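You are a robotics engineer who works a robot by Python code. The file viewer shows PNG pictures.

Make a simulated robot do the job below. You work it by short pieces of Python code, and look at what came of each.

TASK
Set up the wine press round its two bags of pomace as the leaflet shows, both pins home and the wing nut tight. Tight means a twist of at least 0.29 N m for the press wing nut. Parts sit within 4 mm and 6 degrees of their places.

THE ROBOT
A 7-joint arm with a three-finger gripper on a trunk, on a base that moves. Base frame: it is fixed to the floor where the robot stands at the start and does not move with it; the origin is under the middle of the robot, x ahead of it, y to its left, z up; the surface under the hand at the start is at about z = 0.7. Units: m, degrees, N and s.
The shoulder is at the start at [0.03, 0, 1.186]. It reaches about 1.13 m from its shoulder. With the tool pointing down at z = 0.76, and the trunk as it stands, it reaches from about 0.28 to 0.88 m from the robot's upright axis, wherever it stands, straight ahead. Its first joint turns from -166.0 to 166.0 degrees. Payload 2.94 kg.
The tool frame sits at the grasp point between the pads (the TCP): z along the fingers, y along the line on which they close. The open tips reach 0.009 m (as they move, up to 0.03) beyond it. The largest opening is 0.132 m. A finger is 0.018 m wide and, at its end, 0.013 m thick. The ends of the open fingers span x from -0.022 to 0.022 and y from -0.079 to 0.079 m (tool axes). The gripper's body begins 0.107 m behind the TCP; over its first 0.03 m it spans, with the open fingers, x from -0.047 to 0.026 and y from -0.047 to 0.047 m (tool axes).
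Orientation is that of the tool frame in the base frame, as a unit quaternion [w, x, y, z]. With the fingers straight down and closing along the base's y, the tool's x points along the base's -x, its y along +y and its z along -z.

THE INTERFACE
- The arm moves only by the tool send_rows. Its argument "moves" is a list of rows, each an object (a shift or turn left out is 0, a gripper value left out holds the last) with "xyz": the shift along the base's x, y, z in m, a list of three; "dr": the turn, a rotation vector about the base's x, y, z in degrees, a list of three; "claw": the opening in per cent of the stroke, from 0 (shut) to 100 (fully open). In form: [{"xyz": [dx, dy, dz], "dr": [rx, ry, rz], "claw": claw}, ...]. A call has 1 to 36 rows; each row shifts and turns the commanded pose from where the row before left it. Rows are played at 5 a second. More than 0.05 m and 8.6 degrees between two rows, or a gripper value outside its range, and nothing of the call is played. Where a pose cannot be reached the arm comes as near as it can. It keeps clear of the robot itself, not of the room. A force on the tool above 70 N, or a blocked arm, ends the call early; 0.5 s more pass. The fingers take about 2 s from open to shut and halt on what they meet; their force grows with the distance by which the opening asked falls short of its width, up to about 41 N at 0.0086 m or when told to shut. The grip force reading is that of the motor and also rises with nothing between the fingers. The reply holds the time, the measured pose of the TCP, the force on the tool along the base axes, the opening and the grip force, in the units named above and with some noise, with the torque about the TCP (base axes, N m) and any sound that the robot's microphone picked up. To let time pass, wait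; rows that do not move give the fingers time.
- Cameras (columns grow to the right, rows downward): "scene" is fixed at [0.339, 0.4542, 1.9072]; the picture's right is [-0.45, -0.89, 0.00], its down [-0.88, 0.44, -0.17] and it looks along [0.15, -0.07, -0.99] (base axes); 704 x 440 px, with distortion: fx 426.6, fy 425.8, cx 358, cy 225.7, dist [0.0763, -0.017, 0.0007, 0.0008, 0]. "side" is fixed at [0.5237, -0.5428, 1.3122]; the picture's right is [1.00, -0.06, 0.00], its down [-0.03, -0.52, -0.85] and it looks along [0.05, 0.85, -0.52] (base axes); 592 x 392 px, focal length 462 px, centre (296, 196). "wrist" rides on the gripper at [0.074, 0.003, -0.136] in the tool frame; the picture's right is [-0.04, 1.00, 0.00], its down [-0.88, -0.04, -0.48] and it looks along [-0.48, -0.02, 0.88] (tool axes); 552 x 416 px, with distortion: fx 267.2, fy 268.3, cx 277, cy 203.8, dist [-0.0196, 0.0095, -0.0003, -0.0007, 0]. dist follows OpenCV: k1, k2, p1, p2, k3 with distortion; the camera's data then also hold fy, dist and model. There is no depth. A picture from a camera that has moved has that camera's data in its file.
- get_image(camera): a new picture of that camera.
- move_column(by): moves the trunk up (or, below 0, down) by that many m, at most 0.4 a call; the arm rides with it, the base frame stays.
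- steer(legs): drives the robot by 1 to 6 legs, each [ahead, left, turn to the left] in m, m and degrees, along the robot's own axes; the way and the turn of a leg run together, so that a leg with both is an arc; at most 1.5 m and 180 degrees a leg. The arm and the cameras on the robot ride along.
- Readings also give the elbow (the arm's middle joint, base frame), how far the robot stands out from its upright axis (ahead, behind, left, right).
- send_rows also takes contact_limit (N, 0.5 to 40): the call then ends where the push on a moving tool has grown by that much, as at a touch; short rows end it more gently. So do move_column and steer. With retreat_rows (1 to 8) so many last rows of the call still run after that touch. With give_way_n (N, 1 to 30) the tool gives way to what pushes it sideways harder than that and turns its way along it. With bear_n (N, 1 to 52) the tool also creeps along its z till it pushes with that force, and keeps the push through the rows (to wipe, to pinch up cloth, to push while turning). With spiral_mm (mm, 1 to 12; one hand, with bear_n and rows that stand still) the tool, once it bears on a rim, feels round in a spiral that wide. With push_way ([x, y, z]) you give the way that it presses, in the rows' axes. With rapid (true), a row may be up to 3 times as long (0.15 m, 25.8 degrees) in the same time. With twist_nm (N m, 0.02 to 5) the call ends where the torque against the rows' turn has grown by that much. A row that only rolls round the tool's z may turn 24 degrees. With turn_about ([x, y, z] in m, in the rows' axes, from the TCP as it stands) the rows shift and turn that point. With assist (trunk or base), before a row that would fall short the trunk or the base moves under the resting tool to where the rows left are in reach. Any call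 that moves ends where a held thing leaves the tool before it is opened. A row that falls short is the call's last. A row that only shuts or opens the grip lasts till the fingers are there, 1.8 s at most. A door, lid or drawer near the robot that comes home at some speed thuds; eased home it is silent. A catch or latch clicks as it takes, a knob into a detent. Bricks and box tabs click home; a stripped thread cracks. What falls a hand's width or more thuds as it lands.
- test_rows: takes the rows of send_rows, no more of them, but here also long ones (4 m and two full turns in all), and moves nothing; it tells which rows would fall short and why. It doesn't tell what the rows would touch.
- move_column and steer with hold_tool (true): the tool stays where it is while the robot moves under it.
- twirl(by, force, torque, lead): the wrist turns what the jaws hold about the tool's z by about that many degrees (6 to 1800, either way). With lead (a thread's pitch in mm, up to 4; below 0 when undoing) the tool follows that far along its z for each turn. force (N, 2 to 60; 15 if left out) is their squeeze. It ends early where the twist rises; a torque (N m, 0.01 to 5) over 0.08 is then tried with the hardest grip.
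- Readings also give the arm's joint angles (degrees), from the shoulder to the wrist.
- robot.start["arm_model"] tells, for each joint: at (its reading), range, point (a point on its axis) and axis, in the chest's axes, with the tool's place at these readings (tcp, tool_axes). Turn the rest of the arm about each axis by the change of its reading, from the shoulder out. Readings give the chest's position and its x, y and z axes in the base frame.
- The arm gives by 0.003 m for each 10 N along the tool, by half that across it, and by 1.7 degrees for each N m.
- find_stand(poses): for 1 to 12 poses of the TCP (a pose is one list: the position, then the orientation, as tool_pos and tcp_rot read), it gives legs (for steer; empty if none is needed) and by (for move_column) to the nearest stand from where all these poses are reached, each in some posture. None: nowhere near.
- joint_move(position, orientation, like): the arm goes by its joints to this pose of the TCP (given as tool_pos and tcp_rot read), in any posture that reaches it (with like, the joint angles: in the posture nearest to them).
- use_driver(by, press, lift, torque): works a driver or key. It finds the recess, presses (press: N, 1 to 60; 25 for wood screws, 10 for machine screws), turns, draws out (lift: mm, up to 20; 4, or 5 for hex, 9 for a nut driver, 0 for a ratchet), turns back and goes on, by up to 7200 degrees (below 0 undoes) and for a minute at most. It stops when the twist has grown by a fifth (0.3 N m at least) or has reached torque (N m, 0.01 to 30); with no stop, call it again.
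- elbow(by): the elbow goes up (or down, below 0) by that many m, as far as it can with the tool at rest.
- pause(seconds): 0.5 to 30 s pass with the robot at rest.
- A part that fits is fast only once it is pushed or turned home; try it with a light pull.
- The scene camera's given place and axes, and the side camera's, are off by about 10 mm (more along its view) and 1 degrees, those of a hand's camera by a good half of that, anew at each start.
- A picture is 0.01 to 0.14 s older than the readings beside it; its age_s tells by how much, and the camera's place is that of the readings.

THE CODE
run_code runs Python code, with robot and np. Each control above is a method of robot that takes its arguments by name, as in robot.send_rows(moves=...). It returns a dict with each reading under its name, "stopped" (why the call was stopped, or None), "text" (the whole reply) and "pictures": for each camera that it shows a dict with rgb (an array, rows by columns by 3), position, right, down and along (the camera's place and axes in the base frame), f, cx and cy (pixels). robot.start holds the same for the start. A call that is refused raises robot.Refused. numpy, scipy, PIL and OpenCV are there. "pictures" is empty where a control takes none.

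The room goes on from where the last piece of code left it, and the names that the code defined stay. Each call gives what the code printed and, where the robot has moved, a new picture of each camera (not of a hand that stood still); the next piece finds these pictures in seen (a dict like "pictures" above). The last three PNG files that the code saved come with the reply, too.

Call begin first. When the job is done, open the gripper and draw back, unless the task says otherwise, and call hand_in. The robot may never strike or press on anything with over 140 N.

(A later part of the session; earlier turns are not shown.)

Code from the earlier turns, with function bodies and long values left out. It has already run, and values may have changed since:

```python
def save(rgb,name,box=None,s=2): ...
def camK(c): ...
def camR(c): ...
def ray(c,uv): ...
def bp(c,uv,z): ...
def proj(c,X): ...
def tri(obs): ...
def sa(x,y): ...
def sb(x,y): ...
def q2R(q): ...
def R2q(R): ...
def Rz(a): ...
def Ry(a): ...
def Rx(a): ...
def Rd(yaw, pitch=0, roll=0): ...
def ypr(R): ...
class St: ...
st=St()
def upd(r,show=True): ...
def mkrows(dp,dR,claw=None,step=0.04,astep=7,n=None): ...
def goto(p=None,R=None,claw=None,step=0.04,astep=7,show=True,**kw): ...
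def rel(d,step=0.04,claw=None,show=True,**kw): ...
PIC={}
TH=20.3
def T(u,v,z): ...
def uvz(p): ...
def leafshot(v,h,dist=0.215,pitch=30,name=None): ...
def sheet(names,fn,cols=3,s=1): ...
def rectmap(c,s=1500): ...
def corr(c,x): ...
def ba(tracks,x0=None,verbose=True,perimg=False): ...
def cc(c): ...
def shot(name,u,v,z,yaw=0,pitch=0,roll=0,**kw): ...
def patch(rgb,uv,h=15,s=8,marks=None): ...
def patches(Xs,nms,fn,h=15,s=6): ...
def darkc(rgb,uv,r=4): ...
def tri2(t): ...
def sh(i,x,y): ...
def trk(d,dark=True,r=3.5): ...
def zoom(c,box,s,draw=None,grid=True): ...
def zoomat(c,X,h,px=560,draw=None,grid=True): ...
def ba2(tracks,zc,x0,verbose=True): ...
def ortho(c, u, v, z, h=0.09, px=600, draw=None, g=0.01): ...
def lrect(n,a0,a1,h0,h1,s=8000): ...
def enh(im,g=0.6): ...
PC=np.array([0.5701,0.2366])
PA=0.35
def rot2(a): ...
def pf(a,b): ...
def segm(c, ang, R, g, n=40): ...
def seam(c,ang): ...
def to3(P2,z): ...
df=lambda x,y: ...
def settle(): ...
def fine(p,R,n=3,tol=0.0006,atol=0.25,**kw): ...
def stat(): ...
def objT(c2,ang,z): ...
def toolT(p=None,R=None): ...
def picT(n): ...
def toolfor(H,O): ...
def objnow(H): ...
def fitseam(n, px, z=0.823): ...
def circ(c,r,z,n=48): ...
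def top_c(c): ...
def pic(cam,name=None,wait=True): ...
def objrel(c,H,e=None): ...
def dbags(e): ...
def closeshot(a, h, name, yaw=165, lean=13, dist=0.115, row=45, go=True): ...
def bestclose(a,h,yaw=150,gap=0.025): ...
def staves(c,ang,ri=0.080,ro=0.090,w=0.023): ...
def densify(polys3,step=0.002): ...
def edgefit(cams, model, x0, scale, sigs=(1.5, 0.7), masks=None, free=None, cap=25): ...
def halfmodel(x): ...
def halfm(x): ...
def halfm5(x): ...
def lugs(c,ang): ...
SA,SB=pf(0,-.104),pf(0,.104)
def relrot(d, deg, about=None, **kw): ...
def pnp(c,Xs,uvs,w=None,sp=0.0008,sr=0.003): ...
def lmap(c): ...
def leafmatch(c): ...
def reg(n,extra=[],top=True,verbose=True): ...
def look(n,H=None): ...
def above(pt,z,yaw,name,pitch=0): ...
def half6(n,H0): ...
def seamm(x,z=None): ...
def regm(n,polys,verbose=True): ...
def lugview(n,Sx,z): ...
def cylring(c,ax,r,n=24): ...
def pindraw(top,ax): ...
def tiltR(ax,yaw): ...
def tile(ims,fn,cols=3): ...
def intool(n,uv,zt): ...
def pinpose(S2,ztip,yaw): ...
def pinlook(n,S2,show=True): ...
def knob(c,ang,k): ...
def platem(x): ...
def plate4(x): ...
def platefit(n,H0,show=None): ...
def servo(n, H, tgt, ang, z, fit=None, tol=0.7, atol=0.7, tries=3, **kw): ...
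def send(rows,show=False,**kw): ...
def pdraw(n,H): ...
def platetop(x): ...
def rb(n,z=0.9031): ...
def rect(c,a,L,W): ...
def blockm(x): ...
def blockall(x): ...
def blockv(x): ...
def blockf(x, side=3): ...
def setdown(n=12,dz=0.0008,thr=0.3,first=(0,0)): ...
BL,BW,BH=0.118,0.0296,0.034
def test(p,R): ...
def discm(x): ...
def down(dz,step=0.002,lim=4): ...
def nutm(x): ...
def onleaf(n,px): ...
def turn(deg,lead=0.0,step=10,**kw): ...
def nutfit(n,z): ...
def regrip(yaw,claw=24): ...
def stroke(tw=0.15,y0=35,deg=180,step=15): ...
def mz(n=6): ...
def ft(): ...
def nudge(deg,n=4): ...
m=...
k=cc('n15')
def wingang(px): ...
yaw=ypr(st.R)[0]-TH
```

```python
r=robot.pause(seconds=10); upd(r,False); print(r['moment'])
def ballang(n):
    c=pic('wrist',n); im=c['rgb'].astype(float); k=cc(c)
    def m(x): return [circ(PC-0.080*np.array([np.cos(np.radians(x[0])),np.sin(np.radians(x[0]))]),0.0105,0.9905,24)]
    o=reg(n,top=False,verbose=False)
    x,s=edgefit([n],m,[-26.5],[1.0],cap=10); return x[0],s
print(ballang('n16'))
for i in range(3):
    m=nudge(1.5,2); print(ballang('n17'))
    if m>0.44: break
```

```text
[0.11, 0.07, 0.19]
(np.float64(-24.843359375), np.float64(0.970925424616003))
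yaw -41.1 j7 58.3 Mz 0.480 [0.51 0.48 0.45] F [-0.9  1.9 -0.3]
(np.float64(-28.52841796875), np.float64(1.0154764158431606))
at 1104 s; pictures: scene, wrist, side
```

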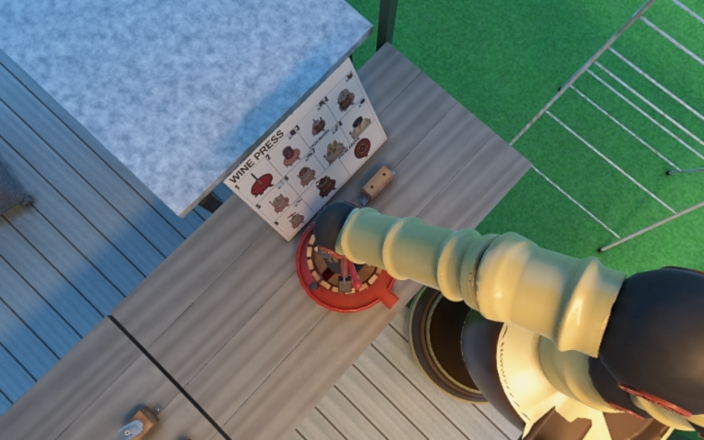

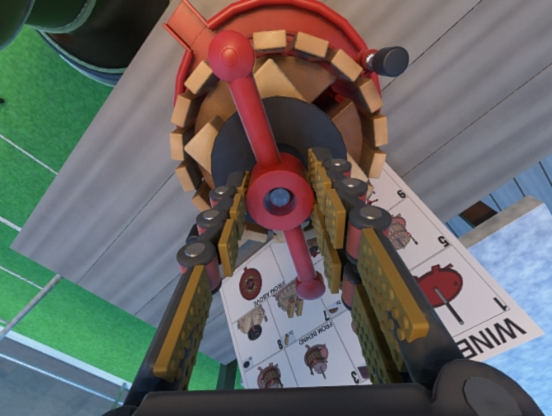

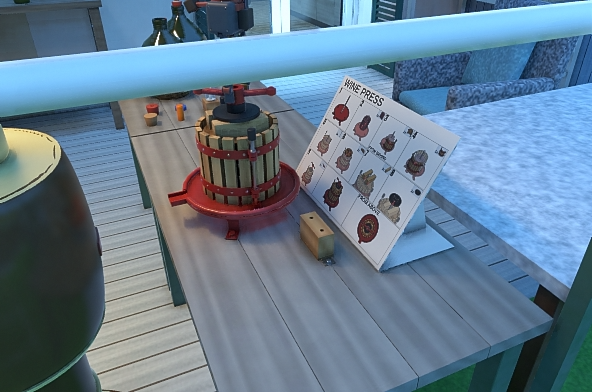

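```python
stat()
send([{'claw':32},{},{'claw':44},{},{}]); stat()
rel([0,0,0.04],step=0.004,contact_limit=4); stat()
rel([0,0,0.03],step=0.02)
send([{'claw':100}])
o=shot('f0',0.585,0.2366,1.06,0,0); o=reg('f0',top=False)
o=shot('f1',0.5701,0.25,1.06,-90,0); o=reg('f1',top=False)
o=shot('f2',0.5701,0.22,1.06,90,0); o=reg('f2',top=False)
tile([ortho(n,*PC,0.938,0.13,620) for n in ('f0','f1','f2')],'a.png',3)
```

```text
t 1104.3 uvz [0.5698 0.2378 1.0036] ypr [-41.4  -0.5  -0.1] Fuvz [-1.5  1.7 -0.4] M [ 0.11 -0.04  0.42] w 0.0385 g 41.1  
t 1106.3 uvz [0.5708 0.2356 1.0019] ypr [-42.   -0.2   0.3] Fuvz [-0.3  0.3  0.1] M [-0.03  0.01  0.02] w 0.0579 g 0.1  
t 1108.8 uvz [0.5698 0.2369 1.0421] ypr [-42.   -0.2   0.3] Fuvz [-0.1  0.8 -0.1] M [-0.02 -0.    0.03] w 0.0579 g 0.1  
f0 [0.5856 0.2358 1.0601] [20.1 -0.1  0.1] [-0.05, 0.18, 0.13] None
reg f0 leaf 89 rms 0.13 other [] shift [-0.3 -0.   0.1] rot [ 0.04 -0.04  0.04]
f1 [0.5686 0.2494 1.0606] [-69.4  -0.1  -0.1] [-0.45, 0.11, 0.2] None
reg f1 leaf 49 rms 0.13 other [] shift [-0.3 -0.2 -0.4] rot [ 0.08 -0.06  0.01]
f2 [0.5712 0.2228 1.0602] [110.1  -0.3   0.4] [0.37, -0.2, 0.03] None
reg f2 leaf 49 rms 0.07 other [] shift [-0.6 -0.   0.5] rot [0.01 0.09 0.04]
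at 1123 s; pictures: scene, wrist, side, a.png
```

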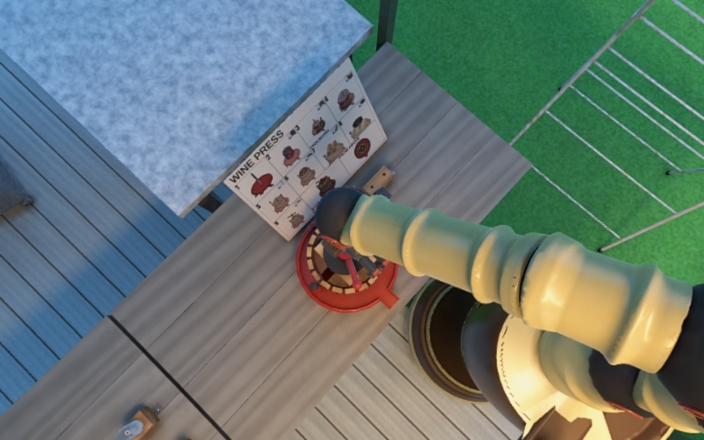

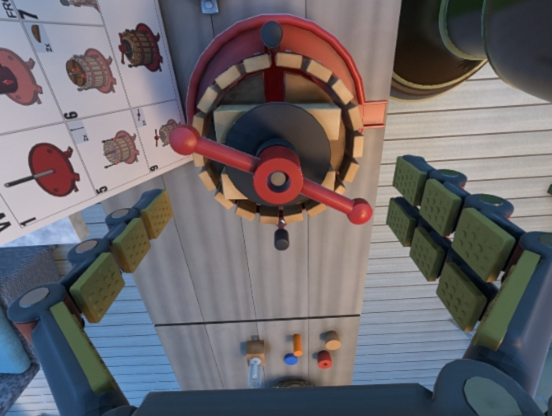

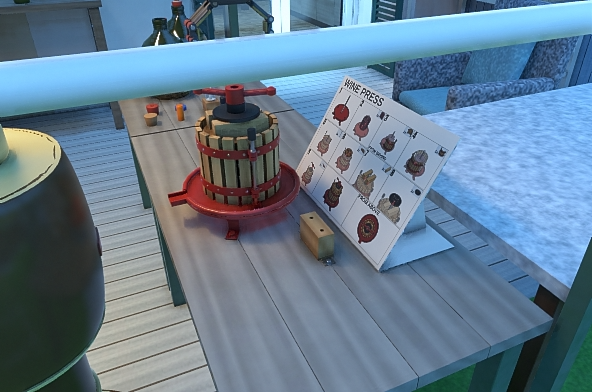

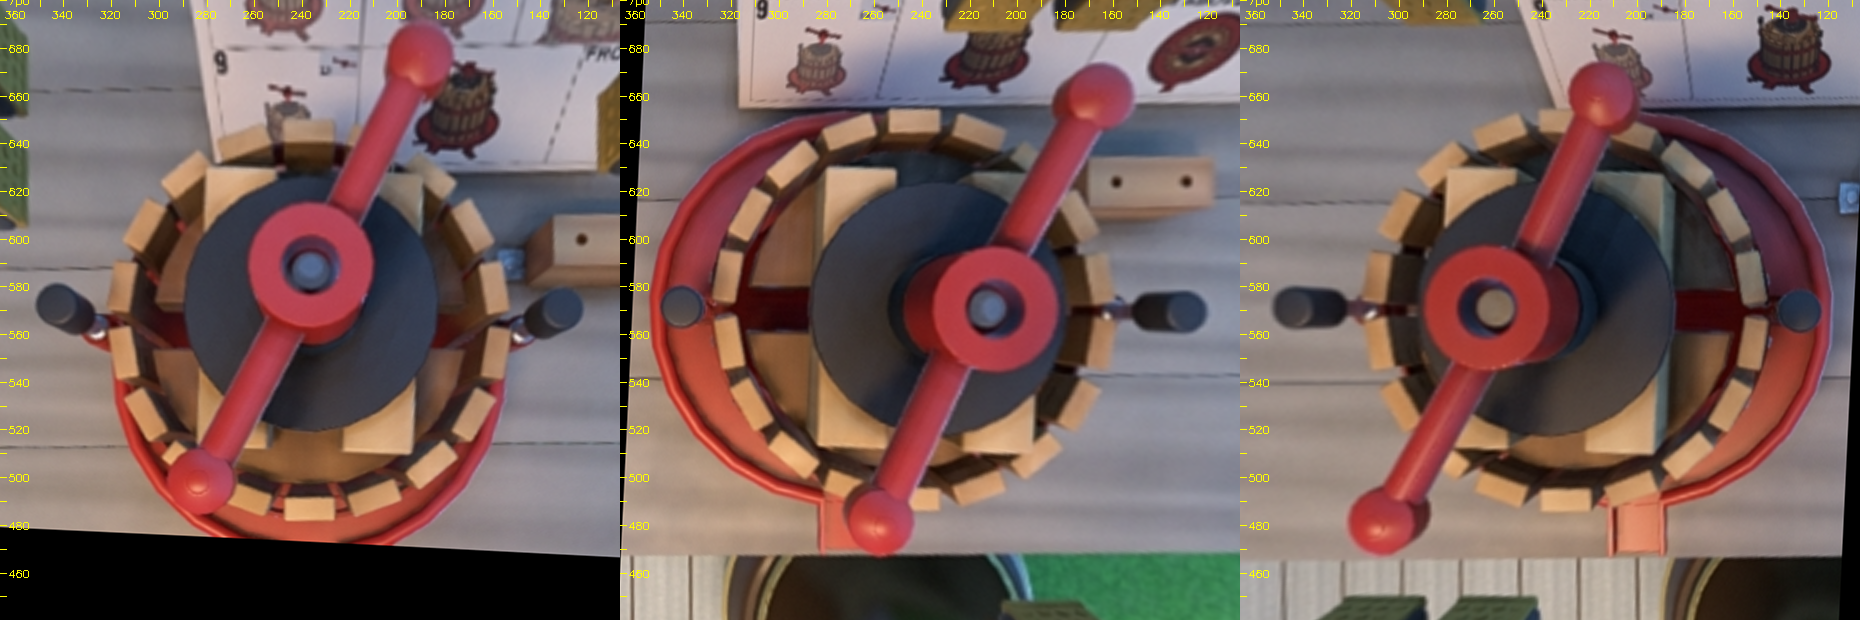

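```python
def blockends(x,sg):
    c=np.array(x[:2]); Rm=rot2(x[2]); P=lambda a,b:c+Rm@np.array([a,b])
    l,w=BL/2,BW/2
    L1=np.array([P(l-0.006,-sg*w),P(l,-sg*w),P(l,sg*w),P(l-0.025,sg*w)]); L2=np.array([P(-l+0.006,-sg*w),P(-l,-sg*w),P(-l,sg*w),P(-l+0.025,sg*w)])
    return [to3(L1,x[3]),to3(L2,x[3])]
dr=[]
for sg in (-1,1):
    x,s=edgefit(['f0','f1','f2'],lambda x:blockends(x,sg),[*pf(0,sg*0.0305),-1.0,0.9375],[0.001,0.001,0.7,0.001]); print('block',sg,((x[:2]-PC)*1000).round(1),x[2:].round(4),round(s,2))
    dr+=[[uvz(p) for p in L] for L in blockm([*x,BL,BW])]
dr2=[]
for a in (0,180):
    x,s=edgefit(['f0','f1','f2'],lambda x:plate4(x)[:1],[*PC,PA+a,0.9032],[0.001,0.001,0.7,0]); print('board',a,((x[:2]-PC)*1000).round(1),x[2:].round(4),round(s,2)); dr2+=[[uvz(p) for p in L] for L in plate4(x)[:1]]
y,s=edgefit(['f0','f1','f2'],lambda x:discm(x)[:1],[*PC,0.9465,0.052,0.966,0.0208,0.01],[0.001,0.001,0.001,0,0,0,0],cap=10); print('disc',((y[:2]-PC)*1000).round(1),y[2])
y,s=edgefit(['f0','f1','f2'],nutm,[*PC,0.997,0.02,0.0097],[0.001,0.001,0.001,0,0],cap=10); print('nut',((y[:2]-PC)*1000).round(1),y[2])
for S in (SA,SB):
    S2=np.array(S)[:2]
    y,s=edgefit(['f0','f1','f2'],lambda x:[circ(x[:2],x[3],x[2],20)],[*S2,0.942,0.009],[0.001,0.001,0.001,0.001],cap=10); print('pin',((y[:2]-S2)*1000).round(1),y[2:].round(4))
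tile([ortho(n,*PC,0.9375,0.1,620,draw=dr) for n in ('f0','f1','f2')]+[ortho(n,*PC,0.9032,0.1,620,draw=dr2) for n in ('f0','f1','f2')],'a.png',3)
```

```text
block -1 [ -1.  -30.8] [-2.1516  0.937 ] 1.69
block 1 [ 1.1 31. ] [-1.8878  0.9376] 1.88
board 0 [ 0.9 -0.7] [-0.2774  0.9032] 0.74
board 180 [-0.3  0.6] [180.0412   0.9032] 0.97
disc [ 0.9 -0.5] 0.9453442121559651
nut [ 0.5 -0.1] 0.9983603990952934
pin [-0.9 -0. ] [0.9419 0.0091]
pin [ 2. -0.] [0.9436 0.0088]
at 1123 s; pictures: a.png
```

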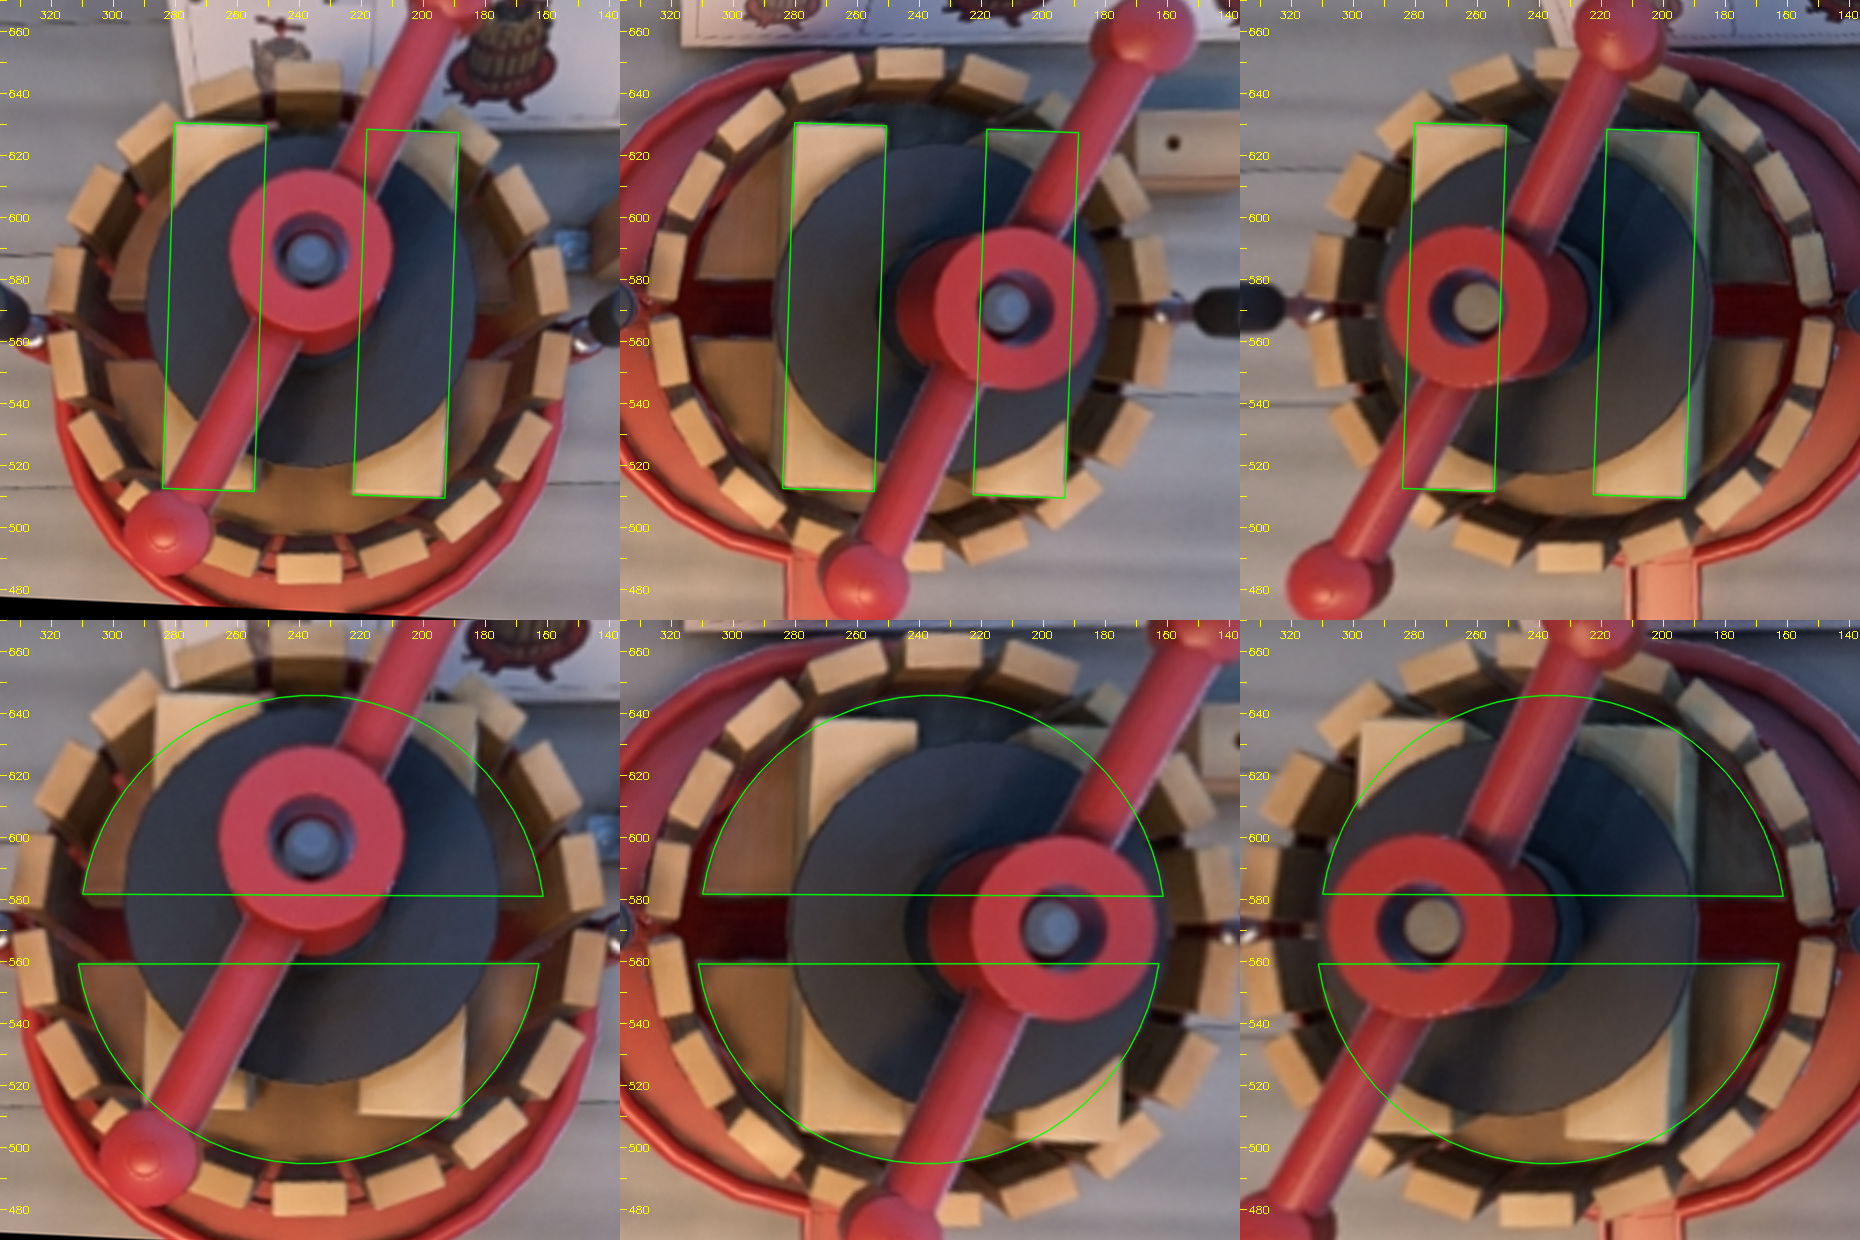

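```python
goto(T(0.57,0.23,1.10),Rd(TH),show=False)
o=shot('f3',0.52,0.2366,1.08,0,20)
goto(T(0.56,0.02,1.08),Rd(TH+60),show=False)
o=shot('f4',0.56,-0.02,1.0,90,20)
goto(T(0.54,-0.10,1.08),Rd(TH),show=False); stat()
sd=pic('side','s20'); sc=pic('scene','s21')
tile([zoom('f3',(130,0,430,260),2.6,grid=False)[::-1,::-1].copy(),zoom('f4',(110,90,450,390),2.3,grid=False)[::-1,::-1].copy(),zoom(sd,(160,70,310,250),4,grid=False)],'a.png',3)
s0=robot.start['pictures']['scene']['rgb']
tile([s0,sc['rgb']],'b.png',2)
```

```text
f3 [0.5185 0.2358 1.0826] [20.8 20.   0.2] [0.1, 0.0, 0.42] None
f4 [ 0.5606 -0.0194  1.0028] [110.1  19.9   0.1] [0.61, 0.29, -0.49] None
t 1137.4 uvz [ 0.5377 -0.0992  1.0809] ypr [ 0.3  0.3 -0.2] Fuvz [ 0.7 -0.2  0.2] M [-0.03  0.   -0.01] w 0.1317 g 0.0
at 1138 s; pictures: scene, wrist, side, a.png, b.png
```

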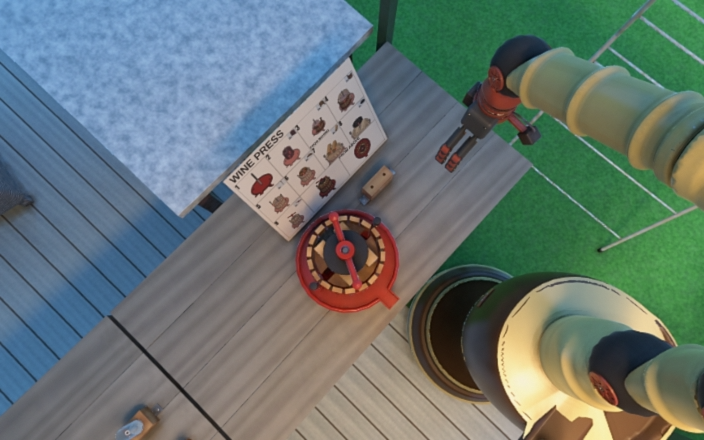

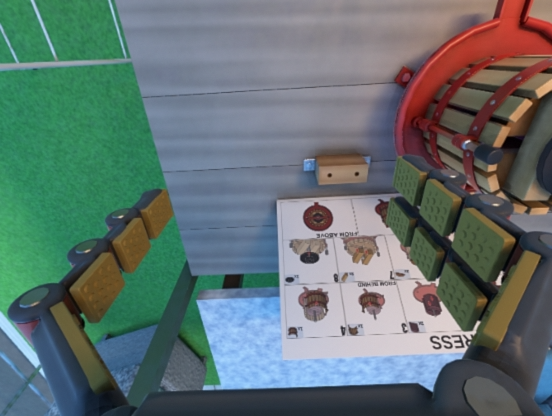

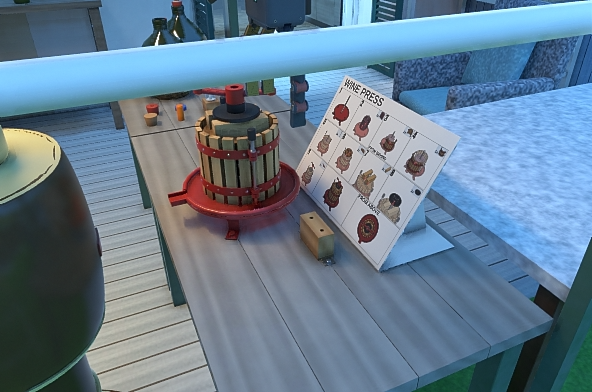

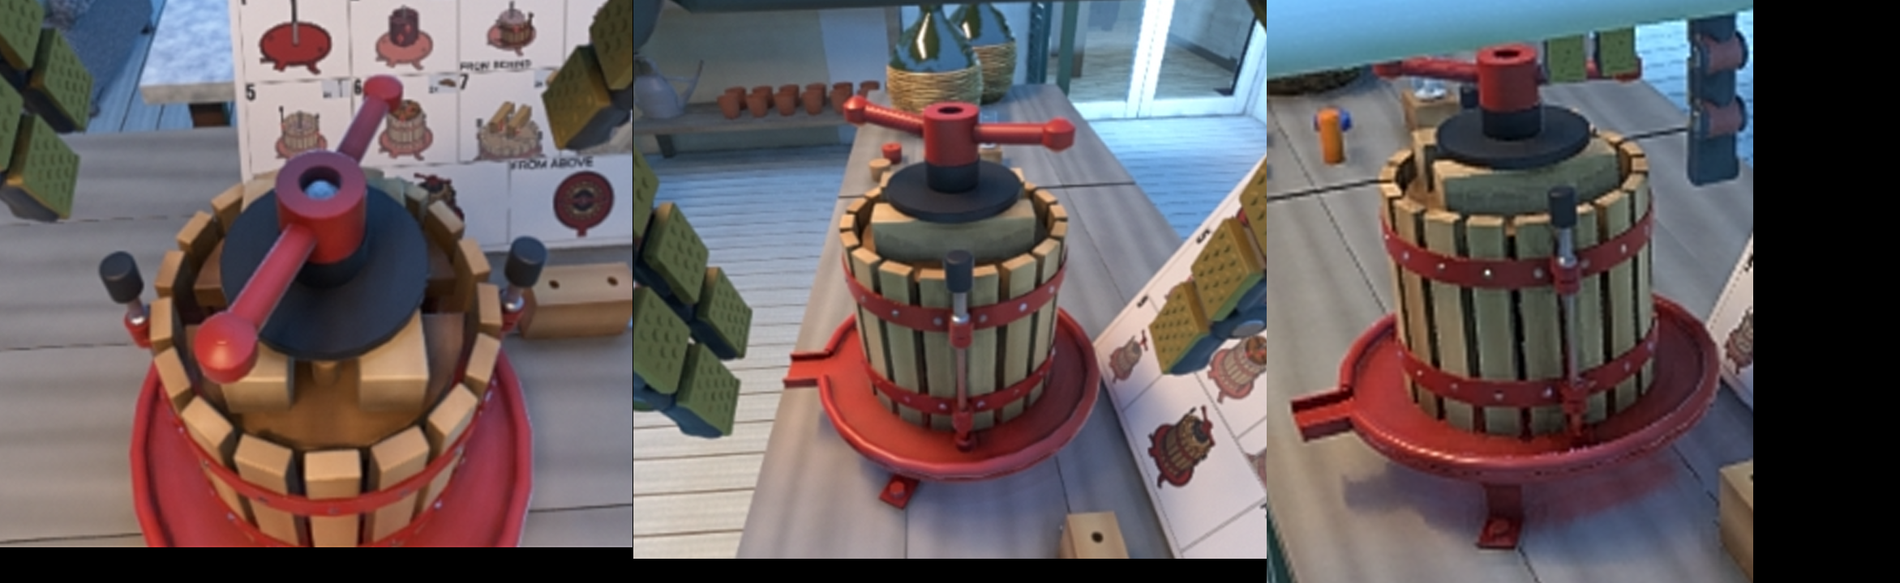

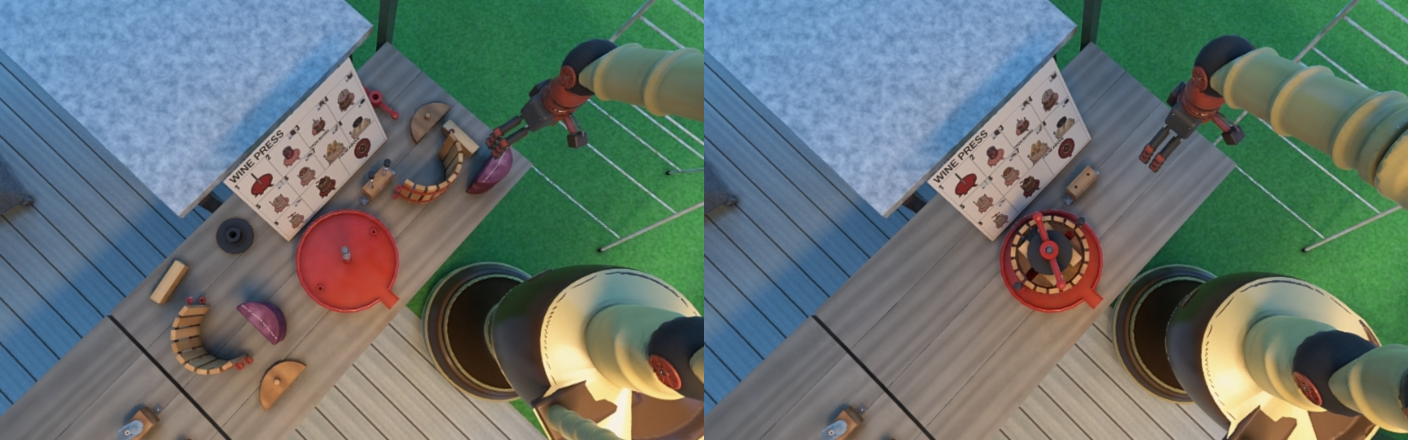

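Request:
hand_in()

```text
Handed in.
```

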